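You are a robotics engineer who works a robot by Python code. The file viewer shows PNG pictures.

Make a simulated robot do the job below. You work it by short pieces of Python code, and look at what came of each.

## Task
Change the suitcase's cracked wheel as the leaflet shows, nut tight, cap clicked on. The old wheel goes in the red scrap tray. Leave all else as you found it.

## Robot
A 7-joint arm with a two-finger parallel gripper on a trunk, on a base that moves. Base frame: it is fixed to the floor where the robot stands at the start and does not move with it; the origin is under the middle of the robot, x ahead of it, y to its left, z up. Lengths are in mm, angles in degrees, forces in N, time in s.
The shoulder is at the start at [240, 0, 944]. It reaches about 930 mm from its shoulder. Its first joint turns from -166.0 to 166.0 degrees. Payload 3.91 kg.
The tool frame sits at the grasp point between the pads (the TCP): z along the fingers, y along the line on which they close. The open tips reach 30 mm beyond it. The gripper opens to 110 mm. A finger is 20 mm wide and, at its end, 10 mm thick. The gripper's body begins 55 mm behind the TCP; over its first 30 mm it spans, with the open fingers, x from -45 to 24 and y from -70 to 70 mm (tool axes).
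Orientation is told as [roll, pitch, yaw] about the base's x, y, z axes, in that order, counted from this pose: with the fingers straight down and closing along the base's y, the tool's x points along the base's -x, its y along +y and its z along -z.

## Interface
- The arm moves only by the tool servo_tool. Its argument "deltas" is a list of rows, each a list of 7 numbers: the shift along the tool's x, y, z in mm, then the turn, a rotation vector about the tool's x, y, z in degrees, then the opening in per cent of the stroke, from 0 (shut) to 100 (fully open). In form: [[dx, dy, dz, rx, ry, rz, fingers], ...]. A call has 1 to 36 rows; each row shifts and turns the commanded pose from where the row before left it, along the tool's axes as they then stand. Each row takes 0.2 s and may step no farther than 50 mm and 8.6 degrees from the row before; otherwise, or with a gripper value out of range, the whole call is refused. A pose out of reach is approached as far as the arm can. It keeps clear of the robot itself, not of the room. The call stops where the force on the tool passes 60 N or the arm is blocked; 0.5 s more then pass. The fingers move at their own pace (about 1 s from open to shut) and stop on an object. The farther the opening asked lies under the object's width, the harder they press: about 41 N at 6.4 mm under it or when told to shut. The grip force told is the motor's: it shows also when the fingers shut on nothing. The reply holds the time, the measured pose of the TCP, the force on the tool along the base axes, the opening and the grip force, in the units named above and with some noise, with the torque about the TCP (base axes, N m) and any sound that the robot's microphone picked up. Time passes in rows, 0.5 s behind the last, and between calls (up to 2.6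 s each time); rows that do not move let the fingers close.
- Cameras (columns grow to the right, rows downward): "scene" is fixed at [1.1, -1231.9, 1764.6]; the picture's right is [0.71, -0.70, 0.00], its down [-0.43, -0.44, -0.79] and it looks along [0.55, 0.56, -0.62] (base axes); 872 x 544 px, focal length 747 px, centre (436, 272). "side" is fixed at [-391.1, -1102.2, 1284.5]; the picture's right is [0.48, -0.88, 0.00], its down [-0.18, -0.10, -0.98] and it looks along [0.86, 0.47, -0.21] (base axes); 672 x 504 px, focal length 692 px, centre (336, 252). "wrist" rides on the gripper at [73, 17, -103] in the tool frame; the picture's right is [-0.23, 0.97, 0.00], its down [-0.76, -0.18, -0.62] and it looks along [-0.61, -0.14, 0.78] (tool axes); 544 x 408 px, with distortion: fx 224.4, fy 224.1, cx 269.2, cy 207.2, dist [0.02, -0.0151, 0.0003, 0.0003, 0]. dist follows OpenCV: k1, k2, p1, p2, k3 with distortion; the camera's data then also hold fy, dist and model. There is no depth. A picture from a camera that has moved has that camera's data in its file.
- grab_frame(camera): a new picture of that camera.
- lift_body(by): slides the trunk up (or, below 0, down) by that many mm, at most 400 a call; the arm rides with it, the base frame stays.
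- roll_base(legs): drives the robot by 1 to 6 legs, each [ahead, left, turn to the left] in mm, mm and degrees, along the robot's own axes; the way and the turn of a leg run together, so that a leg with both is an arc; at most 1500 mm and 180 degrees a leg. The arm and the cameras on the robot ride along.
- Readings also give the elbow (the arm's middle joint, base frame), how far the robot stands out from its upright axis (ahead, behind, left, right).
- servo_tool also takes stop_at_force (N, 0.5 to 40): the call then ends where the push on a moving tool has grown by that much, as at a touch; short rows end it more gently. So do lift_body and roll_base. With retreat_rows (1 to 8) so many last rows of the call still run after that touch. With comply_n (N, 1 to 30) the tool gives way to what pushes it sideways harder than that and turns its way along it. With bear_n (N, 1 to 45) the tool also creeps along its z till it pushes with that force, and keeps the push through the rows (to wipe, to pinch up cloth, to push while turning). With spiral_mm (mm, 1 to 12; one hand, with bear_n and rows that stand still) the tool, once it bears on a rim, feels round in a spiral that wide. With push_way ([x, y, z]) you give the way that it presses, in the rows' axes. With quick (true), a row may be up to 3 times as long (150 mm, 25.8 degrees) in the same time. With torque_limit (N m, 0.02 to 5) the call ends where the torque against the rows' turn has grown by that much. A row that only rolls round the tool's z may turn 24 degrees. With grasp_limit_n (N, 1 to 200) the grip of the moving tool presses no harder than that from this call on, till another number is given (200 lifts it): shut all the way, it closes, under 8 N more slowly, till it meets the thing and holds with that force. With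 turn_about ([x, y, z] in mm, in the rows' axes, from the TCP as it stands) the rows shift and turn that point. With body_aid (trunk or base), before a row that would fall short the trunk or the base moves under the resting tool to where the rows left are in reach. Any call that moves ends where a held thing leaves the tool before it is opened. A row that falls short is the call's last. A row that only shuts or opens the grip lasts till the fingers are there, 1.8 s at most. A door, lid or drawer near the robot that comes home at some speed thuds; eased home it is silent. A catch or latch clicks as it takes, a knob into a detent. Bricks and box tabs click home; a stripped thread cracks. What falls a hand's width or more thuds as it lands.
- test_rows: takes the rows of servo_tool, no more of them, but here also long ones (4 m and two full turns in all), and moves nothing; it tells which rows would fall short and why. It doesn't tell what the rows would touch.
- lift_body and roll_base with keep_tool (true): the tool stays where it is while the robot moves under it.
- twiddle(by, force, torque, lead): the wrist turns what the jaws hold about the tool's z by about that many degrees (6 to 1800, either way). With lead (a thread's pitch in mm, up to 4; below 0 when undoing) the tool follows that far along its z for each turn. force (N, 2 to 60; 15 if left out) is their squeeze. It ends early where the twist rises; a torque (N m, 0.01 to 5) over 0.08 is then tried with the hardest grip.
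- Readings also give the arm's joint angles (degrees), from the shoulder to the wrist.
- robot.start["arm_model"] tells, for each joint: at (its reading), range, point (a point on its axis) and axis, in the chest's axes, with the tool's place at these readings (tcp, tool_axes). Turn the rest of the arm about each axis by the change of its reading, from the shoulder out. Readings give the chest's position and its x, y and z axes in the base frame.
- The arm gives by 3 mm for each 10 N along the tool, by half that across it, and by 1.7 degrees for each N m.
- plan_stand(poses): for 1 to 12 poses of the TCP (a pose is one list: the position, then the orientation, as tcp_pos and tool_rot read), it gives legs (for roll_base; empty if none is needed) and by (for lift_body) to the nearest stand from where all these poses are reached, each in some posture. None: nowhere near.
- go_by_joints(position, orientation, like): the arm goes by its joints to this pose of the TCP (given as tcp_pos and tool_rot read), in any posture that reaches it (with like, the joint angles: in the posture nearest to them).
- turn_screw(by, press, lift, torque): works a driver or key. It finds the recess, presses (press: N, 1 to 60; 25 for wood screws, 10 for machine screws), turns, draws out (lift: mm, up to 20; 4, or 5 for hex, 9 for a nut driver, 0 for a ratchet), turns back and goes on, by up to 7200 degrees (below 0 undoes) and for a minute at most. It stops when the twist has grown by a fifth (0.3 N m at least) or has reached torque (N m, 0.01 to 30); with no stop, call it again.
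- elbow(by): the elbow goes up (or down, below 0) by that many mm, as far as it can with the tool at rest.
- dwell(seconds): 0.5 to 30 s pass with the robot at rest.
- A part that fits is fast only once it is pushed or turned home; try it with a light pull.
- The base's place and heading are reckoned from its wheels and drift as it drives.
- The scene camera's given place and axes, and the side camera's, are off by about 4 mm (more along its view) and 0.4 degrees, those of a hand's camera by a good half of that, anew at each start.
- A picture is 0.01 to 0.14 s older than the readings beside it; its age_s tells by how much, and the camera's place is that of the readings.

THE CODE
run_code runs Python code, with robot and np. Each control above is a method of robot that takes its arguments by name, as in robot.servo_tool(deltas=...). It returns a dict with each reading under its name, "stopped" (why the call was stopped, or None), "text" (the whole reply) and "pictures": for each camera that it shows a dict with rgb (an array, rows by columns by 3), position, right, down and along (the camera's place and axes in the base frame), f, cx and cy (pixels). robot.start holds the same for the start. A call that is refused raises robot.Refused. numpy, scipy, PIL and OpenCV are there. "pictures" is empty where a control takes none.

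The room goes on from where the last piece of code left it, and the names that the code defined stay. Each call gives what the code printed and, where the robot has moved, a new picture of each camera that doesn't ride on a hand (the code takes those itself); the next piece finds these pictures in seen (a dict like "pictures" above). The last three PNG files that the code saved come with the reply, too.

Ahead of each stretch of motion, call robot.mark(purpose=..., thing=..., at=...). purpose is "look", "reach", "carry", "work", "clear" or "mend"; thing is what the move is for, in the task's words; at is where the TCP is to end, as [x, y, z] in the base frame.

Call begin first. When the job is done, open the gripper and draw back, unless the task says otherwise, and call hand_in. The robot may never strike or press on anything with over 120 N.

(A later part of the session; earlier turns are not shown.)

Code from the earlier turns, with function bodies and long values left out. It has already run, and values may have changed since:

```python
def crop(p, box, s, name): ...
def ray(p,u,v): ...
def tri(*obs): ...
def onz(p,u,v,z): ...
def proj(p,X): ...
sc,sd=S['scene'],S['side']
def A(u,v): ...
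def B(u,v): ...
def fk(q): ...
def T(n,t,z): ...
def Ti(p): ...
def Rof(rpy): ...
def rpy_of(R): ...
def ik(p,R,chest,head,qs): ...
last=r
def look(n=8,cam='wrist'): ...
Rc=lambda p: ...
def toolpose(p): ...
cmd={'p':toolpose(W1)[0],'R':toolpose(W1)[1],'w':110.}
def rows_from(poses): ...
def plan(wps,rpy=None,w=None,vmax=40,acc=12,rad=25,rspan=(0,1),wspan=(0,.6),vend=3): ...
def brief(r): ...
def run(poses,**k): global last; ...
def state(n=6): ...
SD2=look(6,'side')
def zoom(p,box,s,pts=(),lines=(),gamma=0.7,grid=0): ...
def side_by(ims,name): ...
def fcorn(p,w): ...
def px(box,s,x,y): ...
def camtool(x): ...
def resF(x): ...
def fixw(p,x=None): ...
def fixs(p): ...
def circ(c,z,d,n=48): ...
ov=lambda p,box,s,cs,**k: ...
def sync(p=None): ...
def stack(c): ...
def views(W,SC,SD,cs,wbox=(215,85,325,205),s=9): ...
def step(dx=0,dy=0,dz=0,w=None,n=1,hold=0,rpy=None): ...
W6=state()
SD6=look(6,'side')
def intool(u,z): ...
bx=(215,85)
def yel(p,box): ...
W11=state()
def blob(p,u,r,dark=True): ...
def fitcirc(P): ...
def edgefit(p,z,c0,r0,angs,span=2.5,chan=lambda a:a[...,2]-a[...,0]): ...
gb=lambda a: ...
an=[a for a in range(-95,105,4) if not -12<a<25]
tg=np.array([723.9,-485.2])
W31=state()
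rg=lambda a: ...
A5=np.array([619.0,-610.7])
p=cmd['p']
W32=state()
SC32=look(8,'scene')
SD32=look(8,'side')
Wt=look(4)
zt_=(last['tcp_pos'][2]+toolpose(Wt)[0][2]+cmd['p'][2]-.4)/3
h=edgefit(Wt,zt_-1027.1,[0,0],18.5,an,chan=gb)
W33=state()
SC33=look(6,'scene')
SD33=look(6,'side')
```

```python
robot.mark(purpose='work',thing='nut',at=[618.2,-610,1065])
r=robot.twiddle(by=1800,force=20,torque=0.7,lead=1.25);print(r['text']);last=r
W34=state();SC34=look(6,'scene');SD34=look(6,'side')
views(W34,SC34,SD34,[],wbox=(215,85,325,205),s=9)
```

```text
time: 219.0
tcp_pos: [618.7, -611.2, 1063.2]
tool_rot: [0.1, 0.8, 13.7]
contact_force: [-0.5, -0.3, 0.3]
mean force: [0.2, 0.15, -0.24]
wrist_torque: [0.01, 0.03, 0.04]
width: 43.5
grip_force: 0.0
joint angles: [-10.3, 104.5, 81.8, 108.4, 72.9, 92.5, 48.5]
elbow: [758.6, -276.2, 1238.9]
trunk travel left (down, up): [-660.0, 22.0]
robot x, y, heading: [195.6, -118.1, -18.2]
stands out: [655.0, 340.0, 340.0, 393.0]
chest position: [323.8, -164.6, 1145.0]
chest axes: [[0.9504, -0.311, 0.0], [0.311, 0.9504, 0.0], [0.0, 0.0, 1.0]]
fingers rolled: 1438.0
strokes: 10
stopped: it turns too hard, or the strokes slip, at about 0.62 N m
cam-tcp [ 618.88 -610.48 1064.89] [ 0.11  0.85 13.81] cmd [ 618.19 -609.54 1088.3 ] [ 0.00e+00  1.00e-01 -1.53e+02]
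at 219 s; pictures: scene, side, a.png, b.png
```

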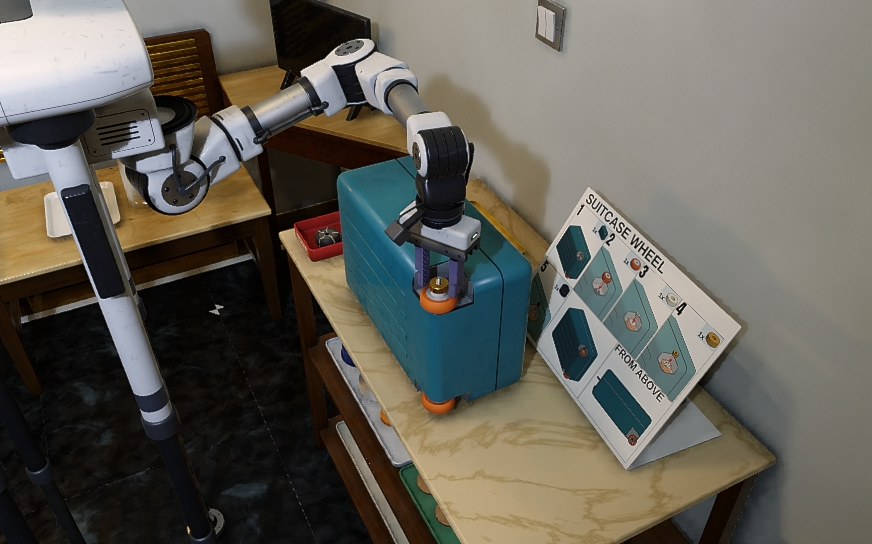

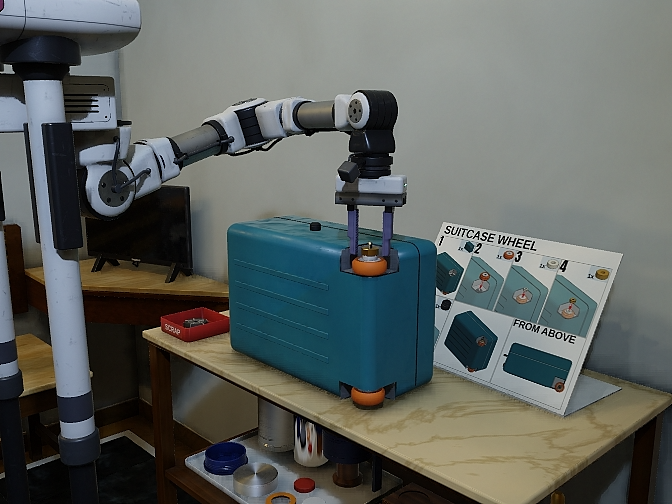

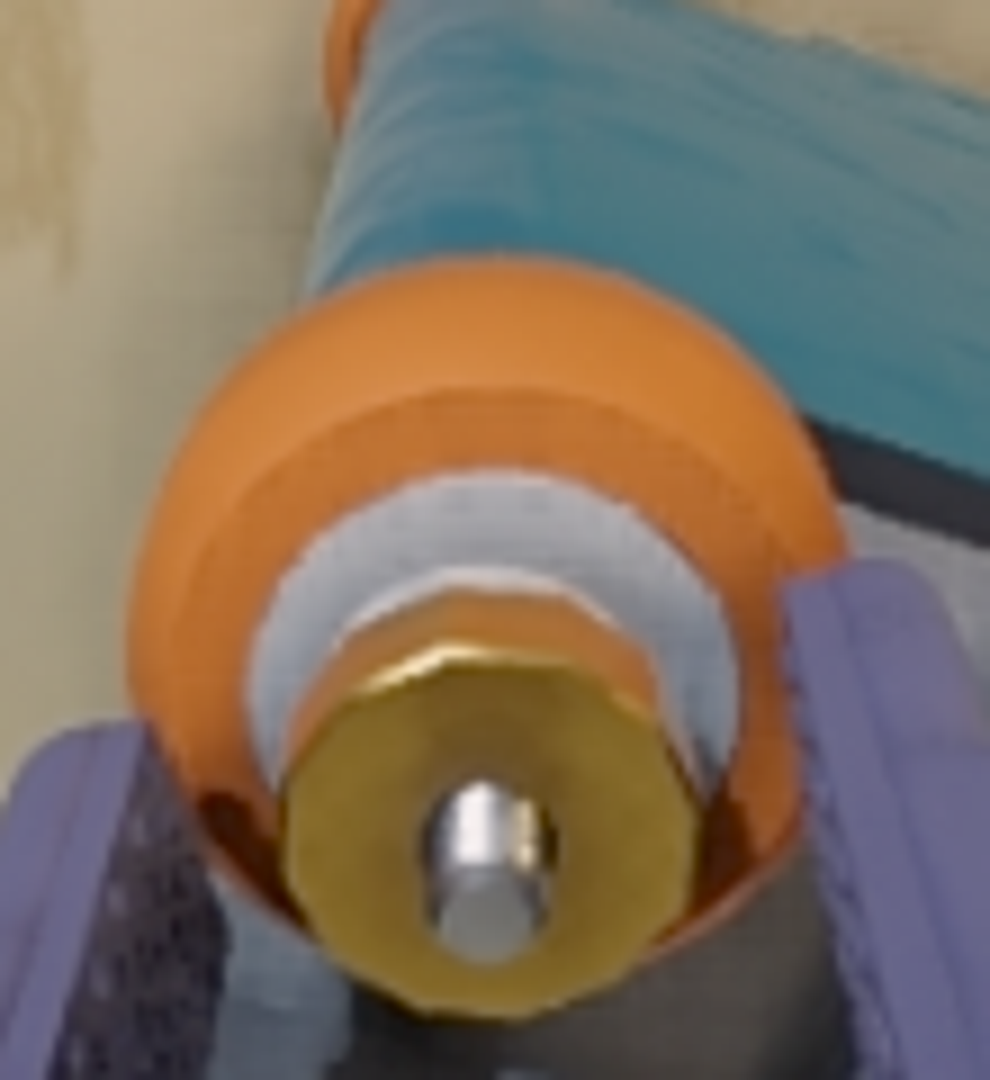

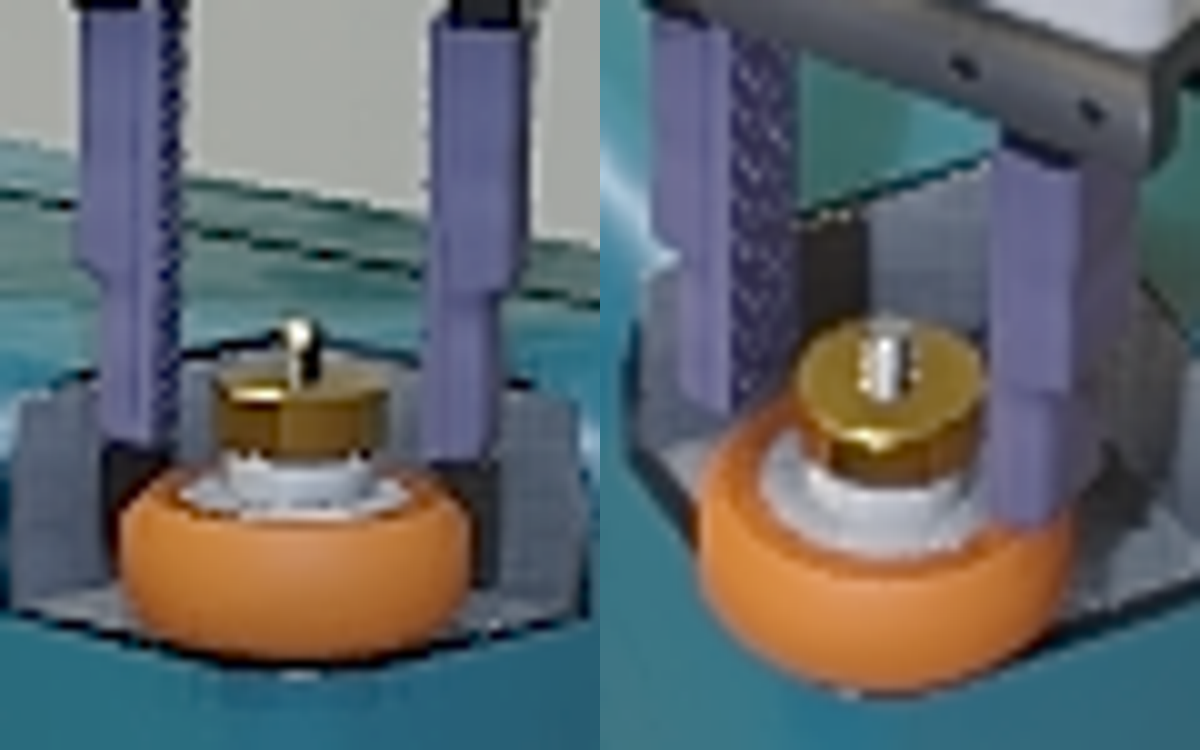

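```python
cmd['p']=np.array([618.8,-610.8,1064.2]);cmd['R']=Rof([.1,.82,13.75]);cmd['w']=43.5
tg=np.array([742.2,-433.5])
robot.mark(purpose='reach',thing='cap',at=[*map(float,tg),1071.5])
p=cmd['p']
run(plan([[p[0],p[1],1104],[*tg,1104],[*tg,1072]],rpy=[0,0,27],rspan=(.12,.8),w=35,wspan=(.25,1),rad=14,vmax=32,acc=8))
W35=state();SC35=look(6,'scene');SD35=look(6,'side')
side_by([zoom(W6,(235,140,305,205),8),zoom(W35,(235,140,305,205),8)],'a.png')
side_by([zoom(SD6,(290,190,340,240),11),zoom(SD35,(290,190,340,240),11)],'b.png')
```

```text
time: 222.1
tcp_pos: [742.1, -432.4, 1071.5]
tool_rot: [-0.2, 0.0, 27.0]
contact_force: [-0.6, -0.1, 0.3]
wrist_torque: [-0.03, 0.01, -0.01]
width: 34.7
grip_force: 0.1
joint angles: [-43.6, 101.0, 75.3, 120.0, 73.1, 96.9, 56.1]
elbow: [750.7, -75.4, 1223.1]
joints allow a turn about the tool's z of: [120.0, -230.0]
cam-tcp [ 743.18 -431.82 1073.14] [-9.0e-02 -1.0e-02  2.7e+01] cmd [ 742.2 -433.5 1072. ] [ 0.  0. 27.]
at 222 s; pictures: scene, side, a.png, b.png
```

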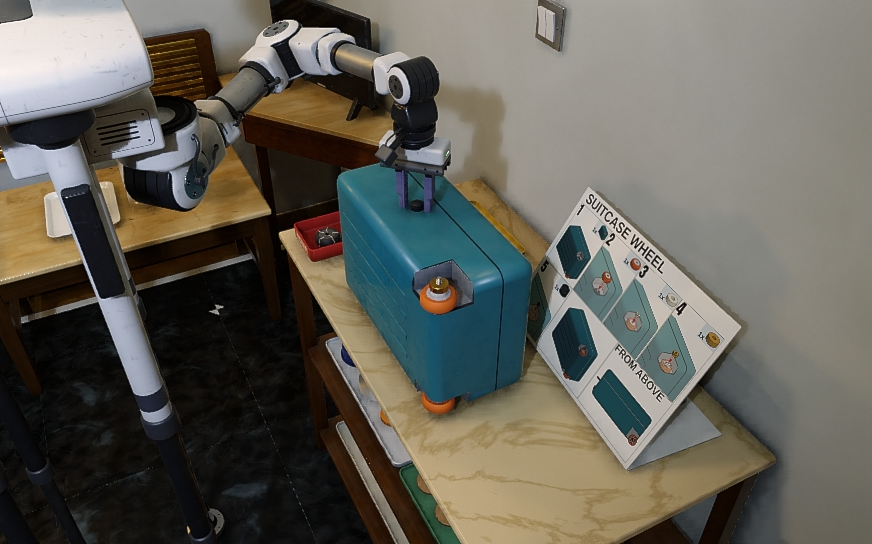

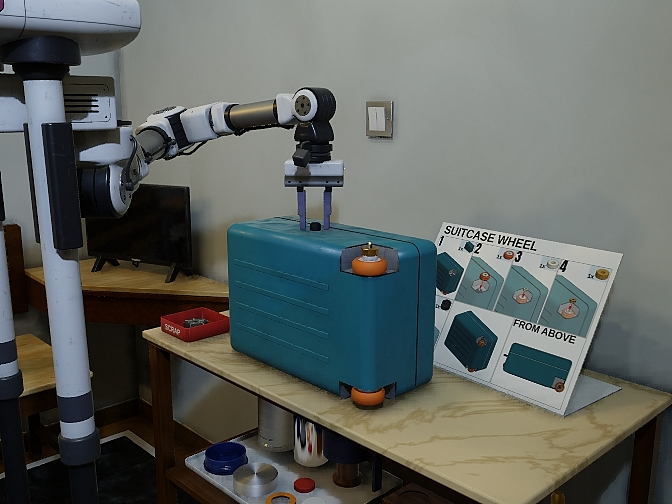

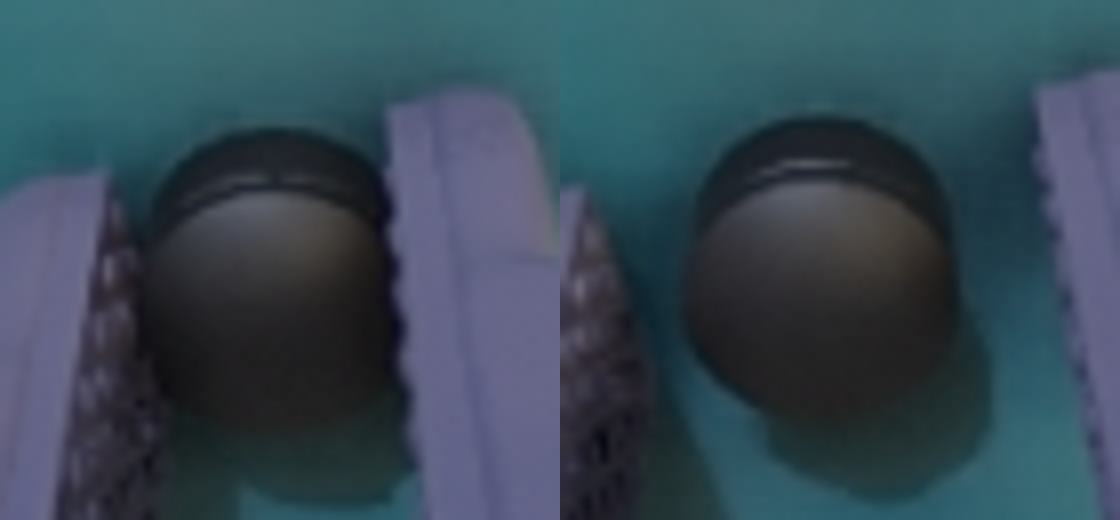

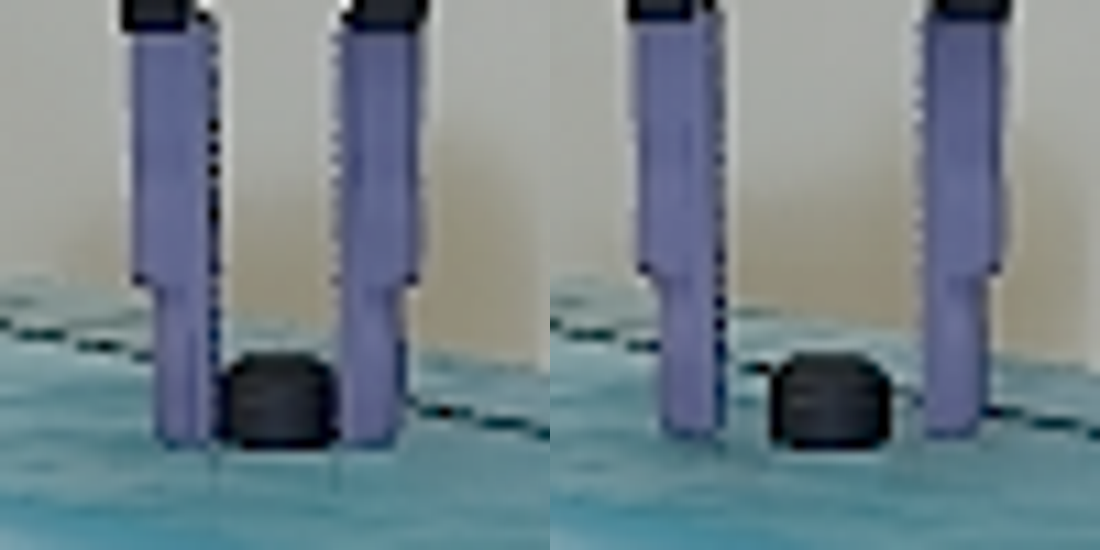

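```python
run(step(0,-0.8,0,w=0,hold=2))
assert 19<last['width']<23
A6=np.array([617.7,-610.8])
robot.mark(purpose='carry',thing='cap',at=[618,-610,1079])
p=cmd['p']
run(plan([[p[0],p[1],1104],[*A6,1108],[*A6,1092]],rad=[16,8],vmax=32,acc=7))
W36=state();SC36=look(8,'scene');SD36=look(8,'side')
views(W36,SC36,SD36,[],wbox=(215,85,325,205),s=9)
zt_=(last['tcp_pos'][2]+toolpose(W36)[0][2]+cmd['p'][2])/3
print(zt_,edgefit(W36,zt_-1027.1,[0,0],18.5,range(-95,100,4),chan=gb), edgefit(W34,1064.2-1027.1,[0,0],18.5,range(-95,100,4),chan=gb),intool(px(bx,9,488,925),1064.2-1055.4))
```

```text
time: 223.3
tcp_pos: [743.9, -432.6, 1072.4]
tool_rot: [-0.2, 0.0, 27.0]
contact_force: [-1.2, -0.2, 0.1]
mean force: [0.45, 0.08, 0.28]
wrist_torque: [0.02, 0.02, 0.0]
width: 20.9
grip_force: 41.1
joint angles: [-43.4, 101.0, 75.2, 119.7, 73.0, 96.9, 56.2]
elbow: [750.7, -75.4, 1223.1]
joints allow a turn about the tool's z of: [120.0, -230.0]
time: 226.3
tcp_pos: [619.1, -610.9, 1091.5]
tool_rot: [-0.2, 0.0, 27.0]
contact_force: [-0.2, 0.4, -0.1]
wrist_torque: [0.01, 0.01, -0.01]
width: 20.9
grip_force: 40.7
joint angles: [-10.4, 108.6, 80.7, 107.0, 69.6, 92.9, 36.3]
elbow: [750.2, -275.7, 1266.9]
joints allow a turn about the tool's z of: [140.0, -210.0]
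cam-tcp [ 619.55 -610.93 1092.26] [-0.18 -0.   26.95] cmd [ 617.7 -610.8 1092. ] [ 0.  0. 27.]
1091.9193920065948 (array([ 1.5 ,  1.59, 18.44]), 49, np.float64(0.12)) (array([ 1.06,  0.56, 18.64]), 49, np.float64(0.13)) [0.63 0.16 8.8 ]
at 226 s; pictures: scene, side, a.png, b.png
```

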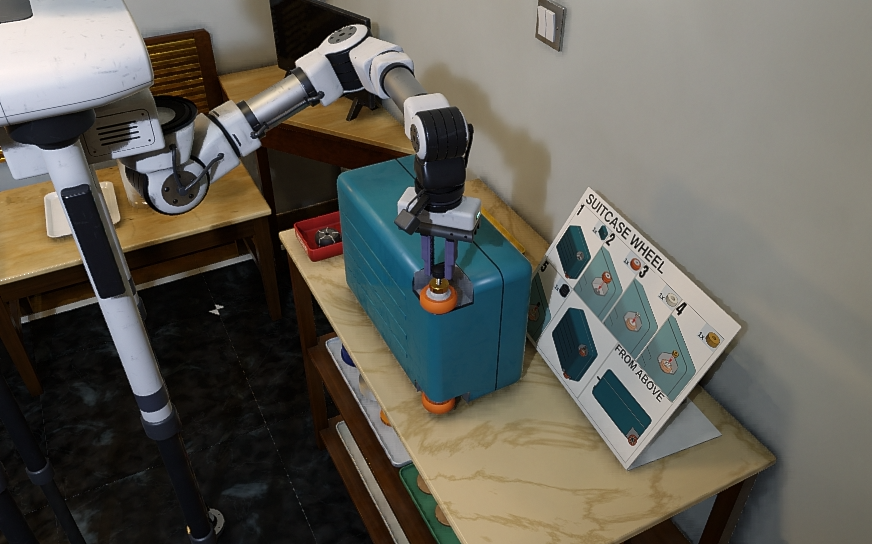

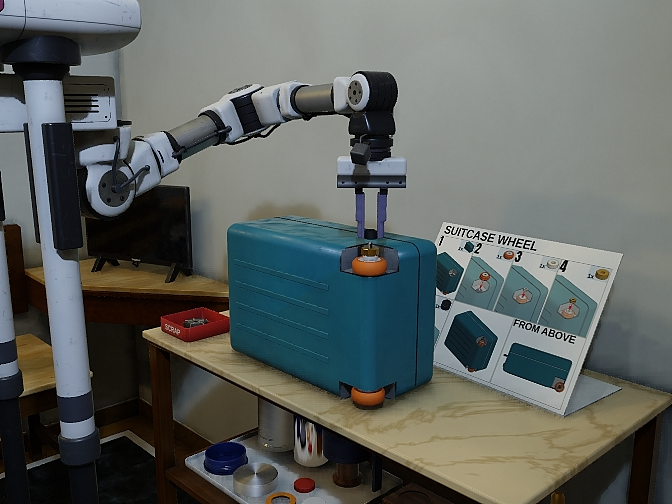

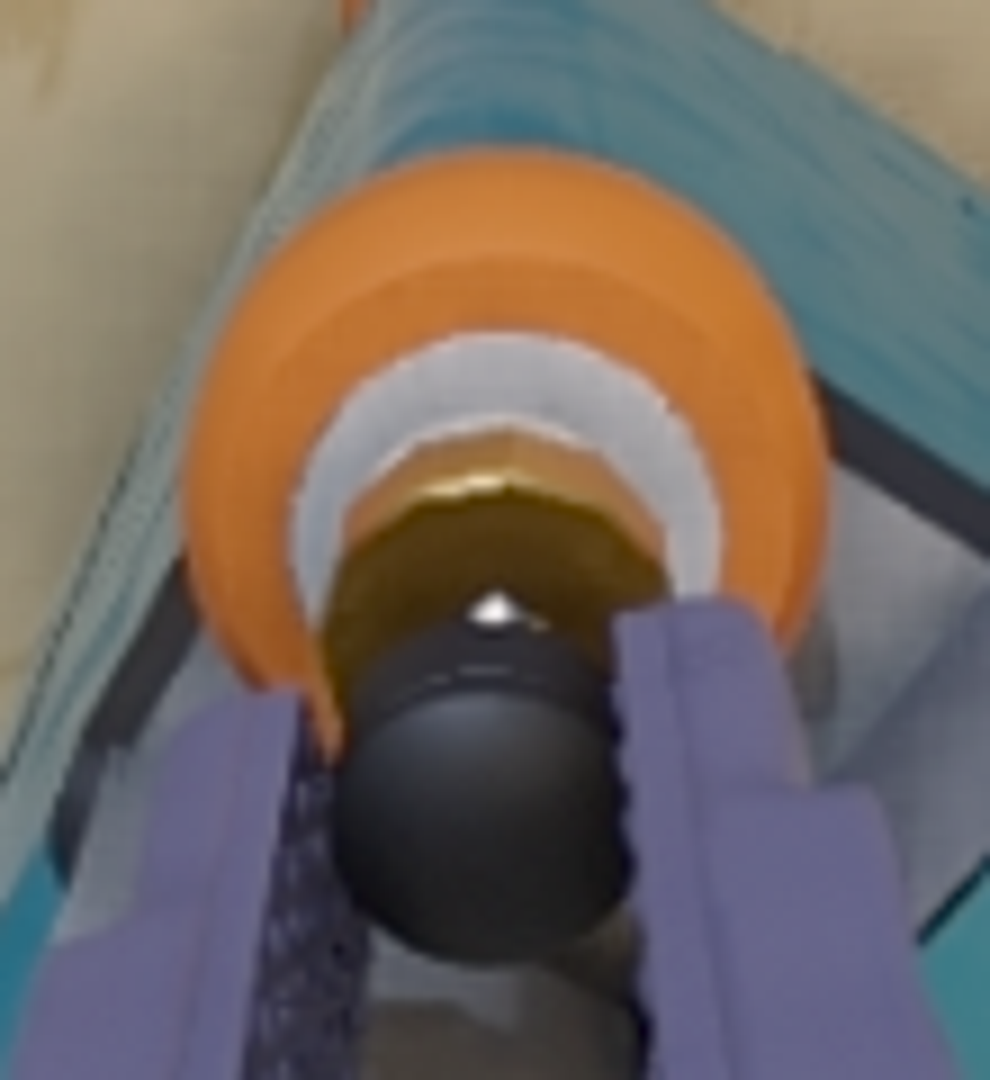

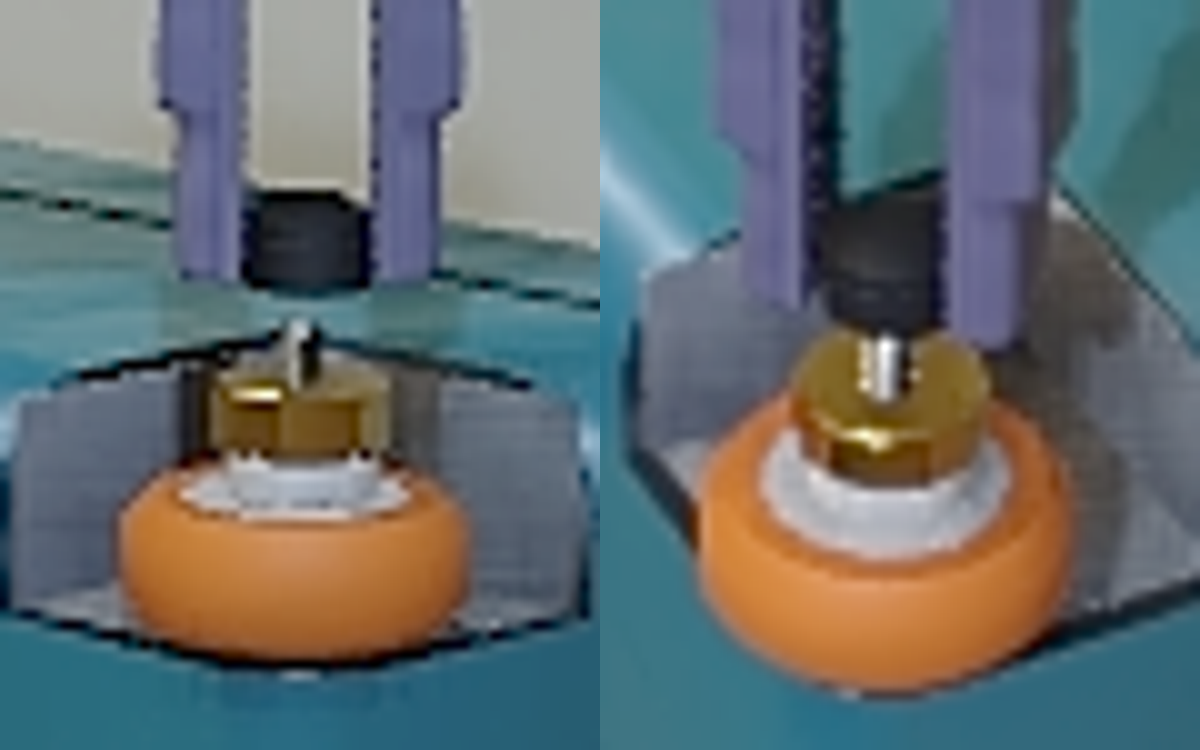

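```python
run(step(0.9,1.15,2.2,n=1,hold=1))
Wt=look(4);zt_=(last['tcp_pos'][2]+toolpose(Wt)[0][2]+cmd['p'][2])/3
h=edgefit(Wt,zt_-1027.1,[0,0],18.5,range(-95,100,4),chan=gb);print(zt_,h)
assert np.hypot(h[0][0]-.6,h[0][1]-.4)<1.6
robot.mark(purpose='work',thing='cap',at=[618,-610.2,1079])
run(step(hold=3),bear_n=24,spiral_mm=2)
W37=state();SC37=look(6,'scene');SD37=look(6,'side')
views(W37,SC37,SD37,[],wbox=(215,85,325,205),s=9)
```

```text
time: 226.8
tcp_pos: [616.7, -610.0, 1091.0]
tool_rot: [-0.3, 0.0, 27.0]
contact_force: [-0.1, 0.9, 0.1]
wrist_torque: [0.02, 0.02, 0.03]
width: 20.9
grip_force: 40.5
joint angles: [-10.4, 108.6, 80.7, 107.4, 69.6, 92.8, 35.9]
elbow: [750.2, -275.7, 1266.9]
joints allow a turn about the tool's z of: [140.0, -210.0]
1090.9382674849392 (array([ 0.5 ,  0.34, 18.64]), 49, np.float64(0.12))
time: 230.9
tcp_pos: [618.4, -610.8, 1078.0]
tool_rot: [-0.1, -0.2, 27.1]
contact_force: [-1.1, 1.4, 2.0]
mean force: [0.97, 0.27, 7.86]
wrist_torque: [0.07, 0.04, -0.01]
width: 20.9
grip_force: 40.8
joint angles: [-10.3, 107.8, 82.1, 107.8, 70.8, 91.9, 35.8]
elbow: [752.5, -276.5, 1257.0]
joints allow a turn about the tool's z of: [140.0, -210.0]
the tool went since the first touch: [1.7, -0.7, -8.6]
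heard: snap
stopped in row 4: it sank and bears again, or is held from two sides; the commanded pose is now the measured one
STOPPED stopped in row 4: it sank and bears again, or is held from two sides; the commanded pose is now the measured one
cam-tcp [ 619.2  -611.09 1077.67] [-0.05 -0.27 27.19] cmd [ 616.38 -610.18 1089.8 ] [ 0.  0. 27.]
at 231 s; pictures: scene, side, a.png, b.png
```

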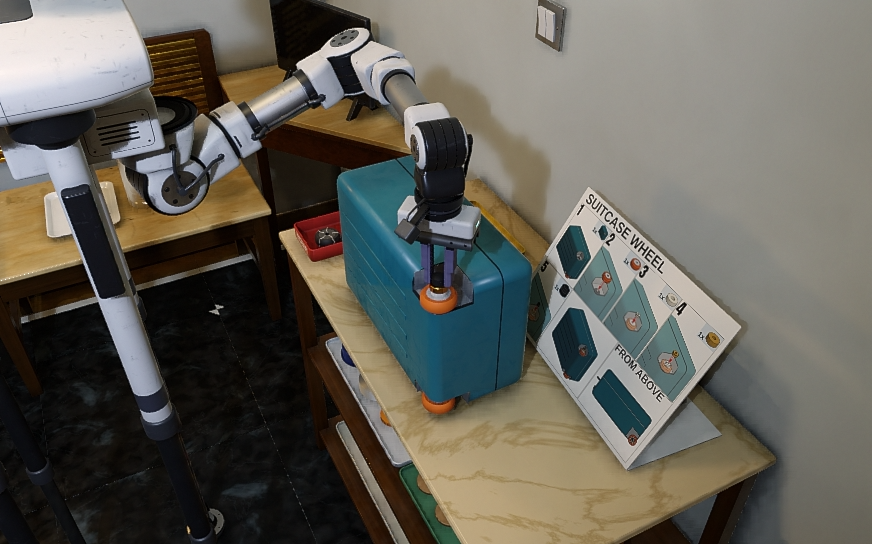

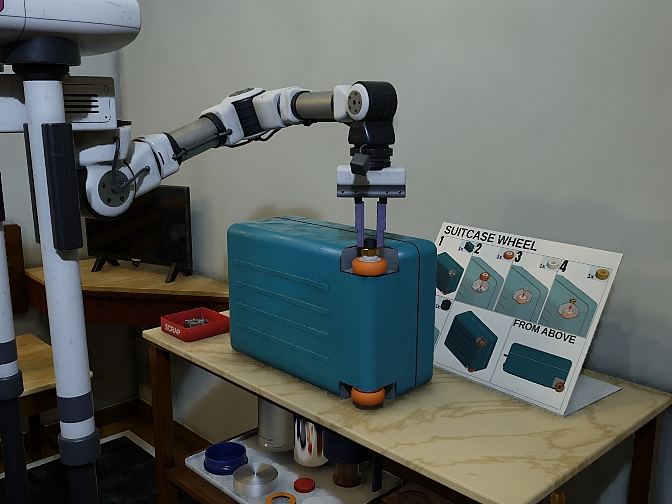

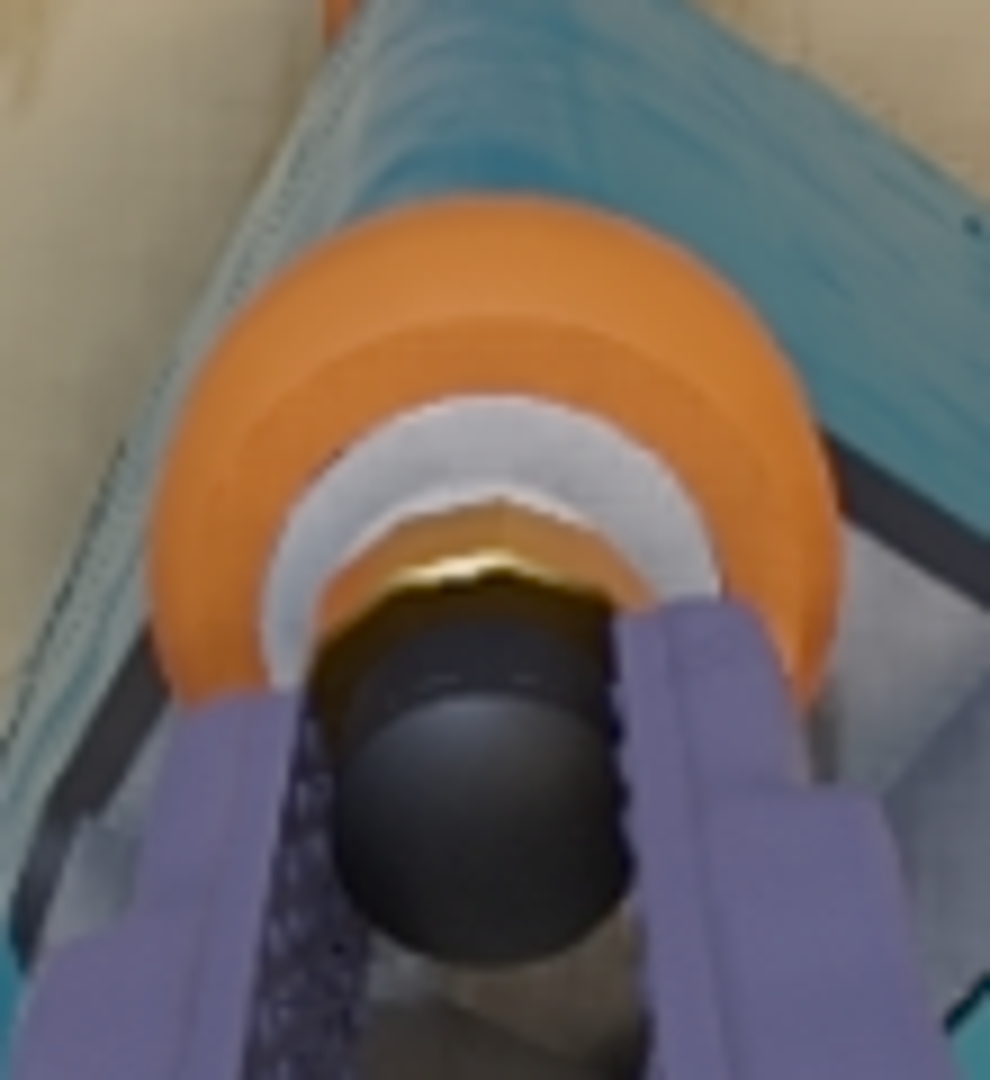

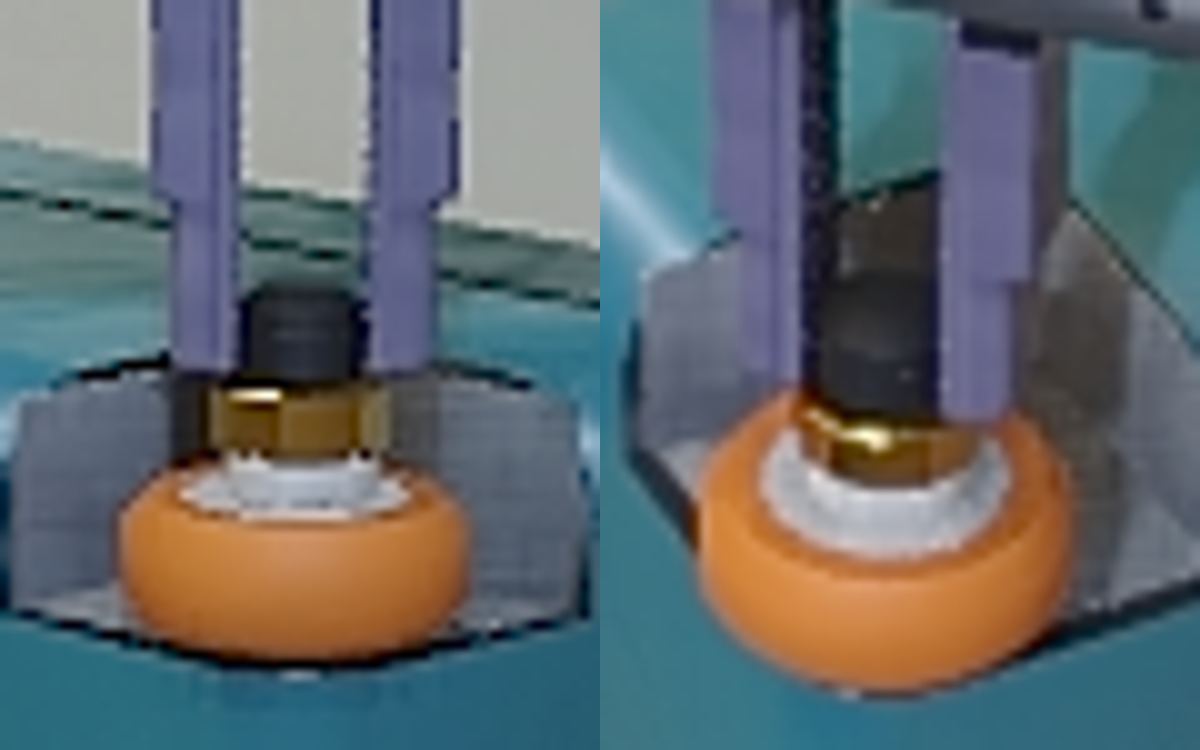

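```python
cmd['p']=np.array([618.6,-610.8,1078.0]);cmd['R']=Rof([-.1,-.2,27.1])
run(step(0,0,-1.5,n=2,hold=3))
```

```text
time: 231.9
tcp_pos: [618.5, -610.9, 1078.0]
tool_rot: [0.0, -0.1, 27.1]
contact_force: [-1.8, 1.8, -3.1]
mean force: [-2.09, 2.28, -1.85]
wrist_torque: [0.0, 0.06, 0.0]
width: 20.9
grip_force: 40.7
joint angles: [-10.3, 107.8, 82.1, 107.8, 70.7, 92.0, 35.8]
elbow: [753.1, -275.1, 1258.8]
joints allow a turn about the tool's z of: [140.0, -210.0]
at 232 s; pictures: scene, side
```

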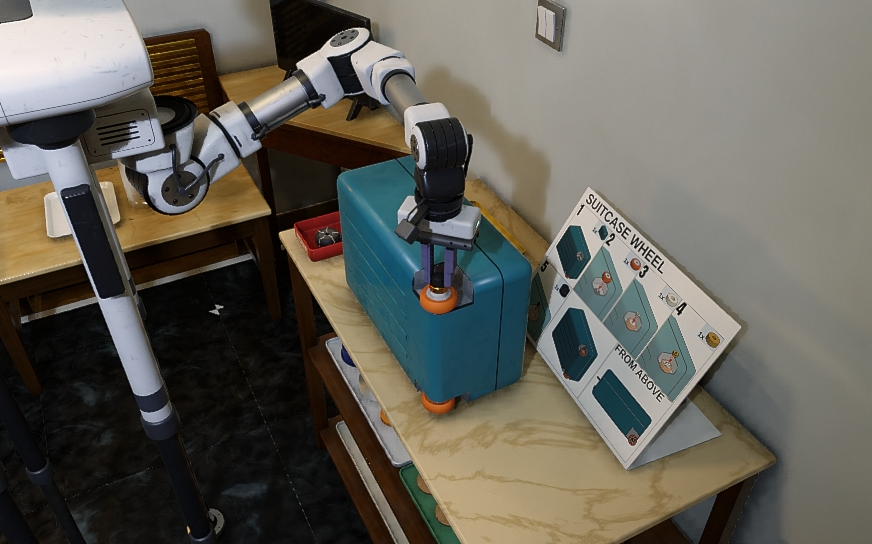

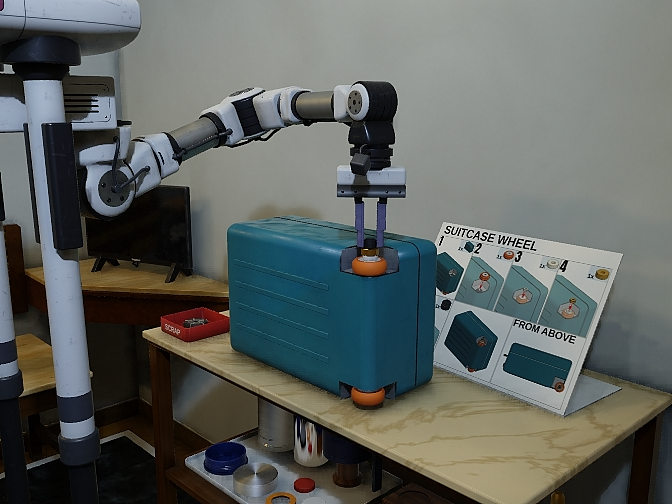

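```python
robot.mark(purpose='clear',thing='cap',at=[618.6,-610.8,1200])
run(step(w=50))
p=cmd['p']
run(plan([[p[0],p[1],1200]],w=110,wspan=(0,1),vmax=35,acc=9))
W38=state();SC38=look(8,'scene');SD38=look(8,'side')
side_by([zoom(SD2,(340,220,400,285),10),zoom(SD38,(340,220,400,285),10)],'a.png')
side_by([zoom(sc,(410,255,470,320),10),zoom(SC38,(410,255,470,320),10)],'b.png')
side_by([zoom(sc,(270,140,770,500),1.4),zoom(SC38,(270,140,770,500),1.4)],'c.png')
```

```text
time: 232.9
tcp_pos: [620.4, -611.9, 1079.2]
tool_rot: [0.0, -0.1, 27.1]
contact_force: [-0.6, -0.3, -1.1]
mean force: [-1.32, 1.76, -1.01]
wrist_torque: [-0.01, -0.02, 0.0]
width: 49.8
grip_force: 0.0
joint angles: [-10.1, 107.9, 82.1, 107.3, 70.7, 92.1, 36.1]
elbow: [750.2, -276.5, 1258.5]
joints allow a turn about the tool's z of: [140.0, -210.0]
time: 234.9
tcp_pos: [619.5, -614.0, 1199.5]
tool_rot: [0.0, -0.2, 27.0]
contact_force: [-0.3, -0.4, 1.2]
wrist_torque: [-0.01, 0.01, 0.02]
width: 110.2
grip_force: 0.1
joint angles: [-8.5, 115.9, 73.0, 96.7, 61.7, 102.3, 39.6]
elbow: [728.4, -282.9, 1312.7]
joints allow a turn about the tool's z of: [130.0, -210.0]
cam-tcp [ 619.9  -612.11 1199.3 ] [ 0.03 -0.16 27.07] cmd [ 618.59 -610.8  1200.  ] [-0.1 -0.2 27.1]
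at 235 s; pictures: scene, side, a.png, b.png, c.png
```

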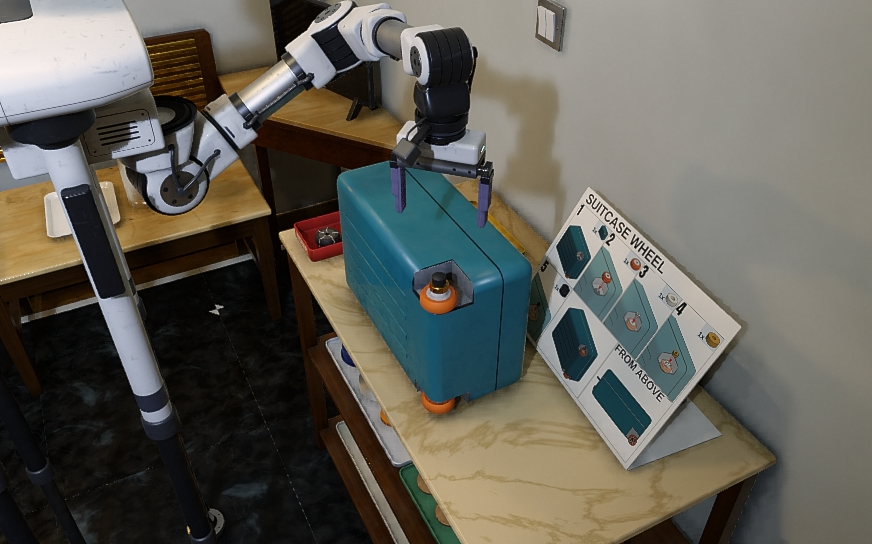

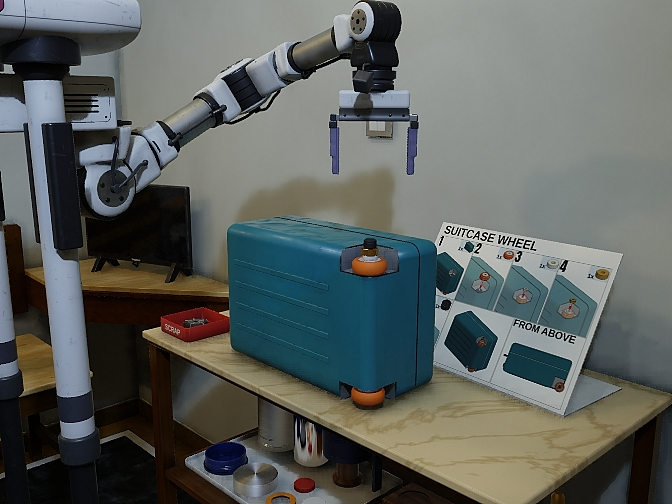

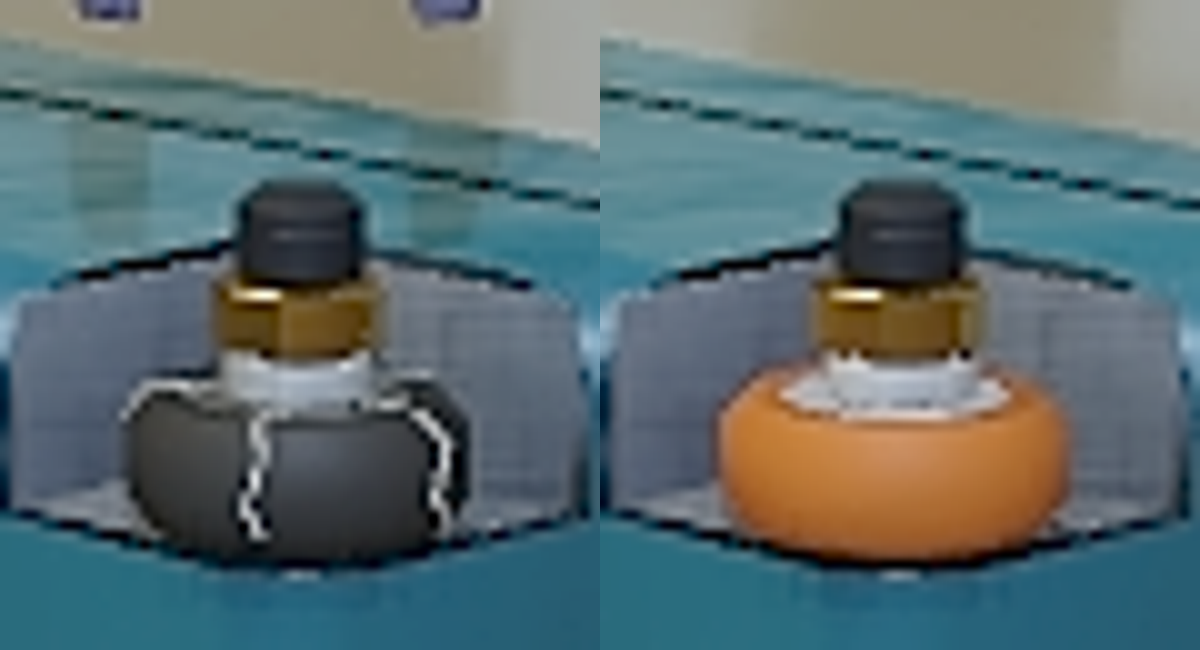

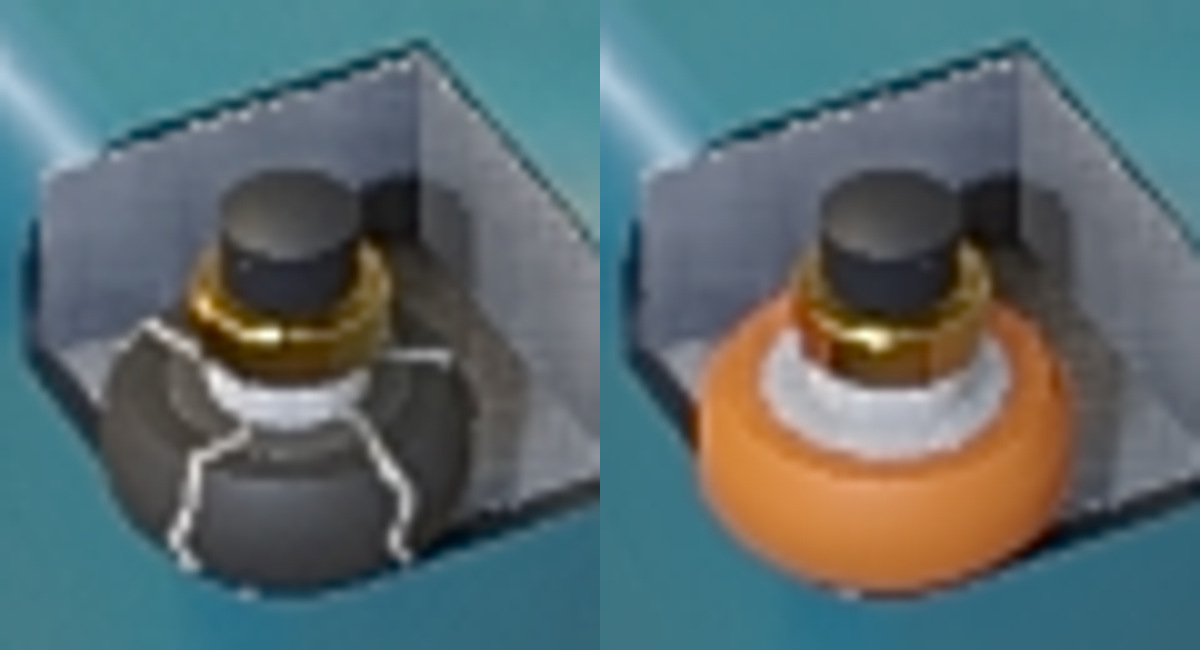

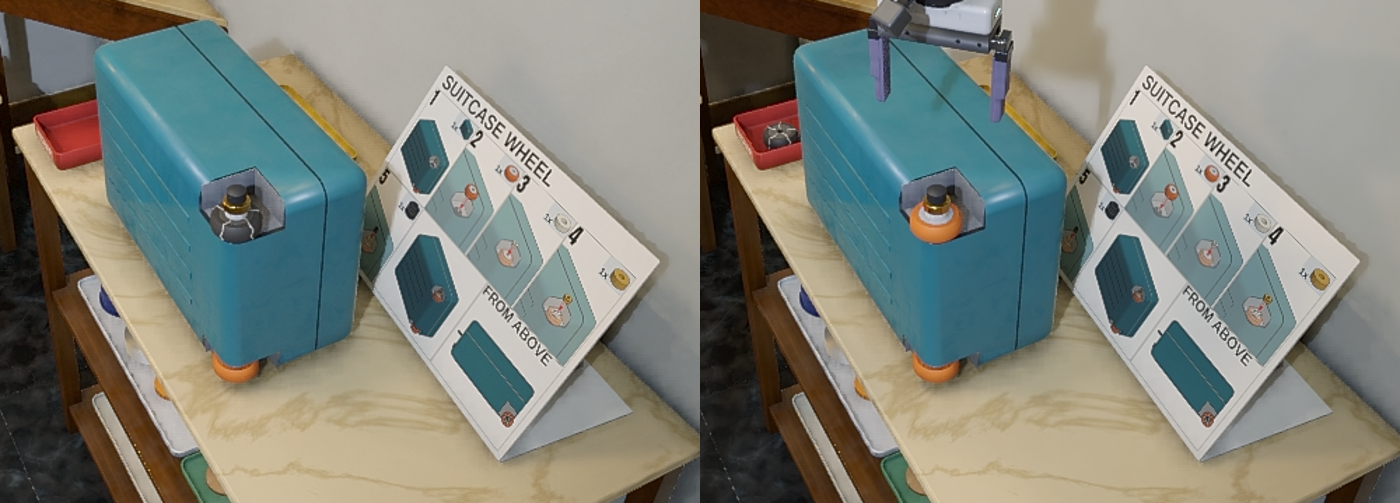

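Request:
hand_in()

```text
Handed in.
```

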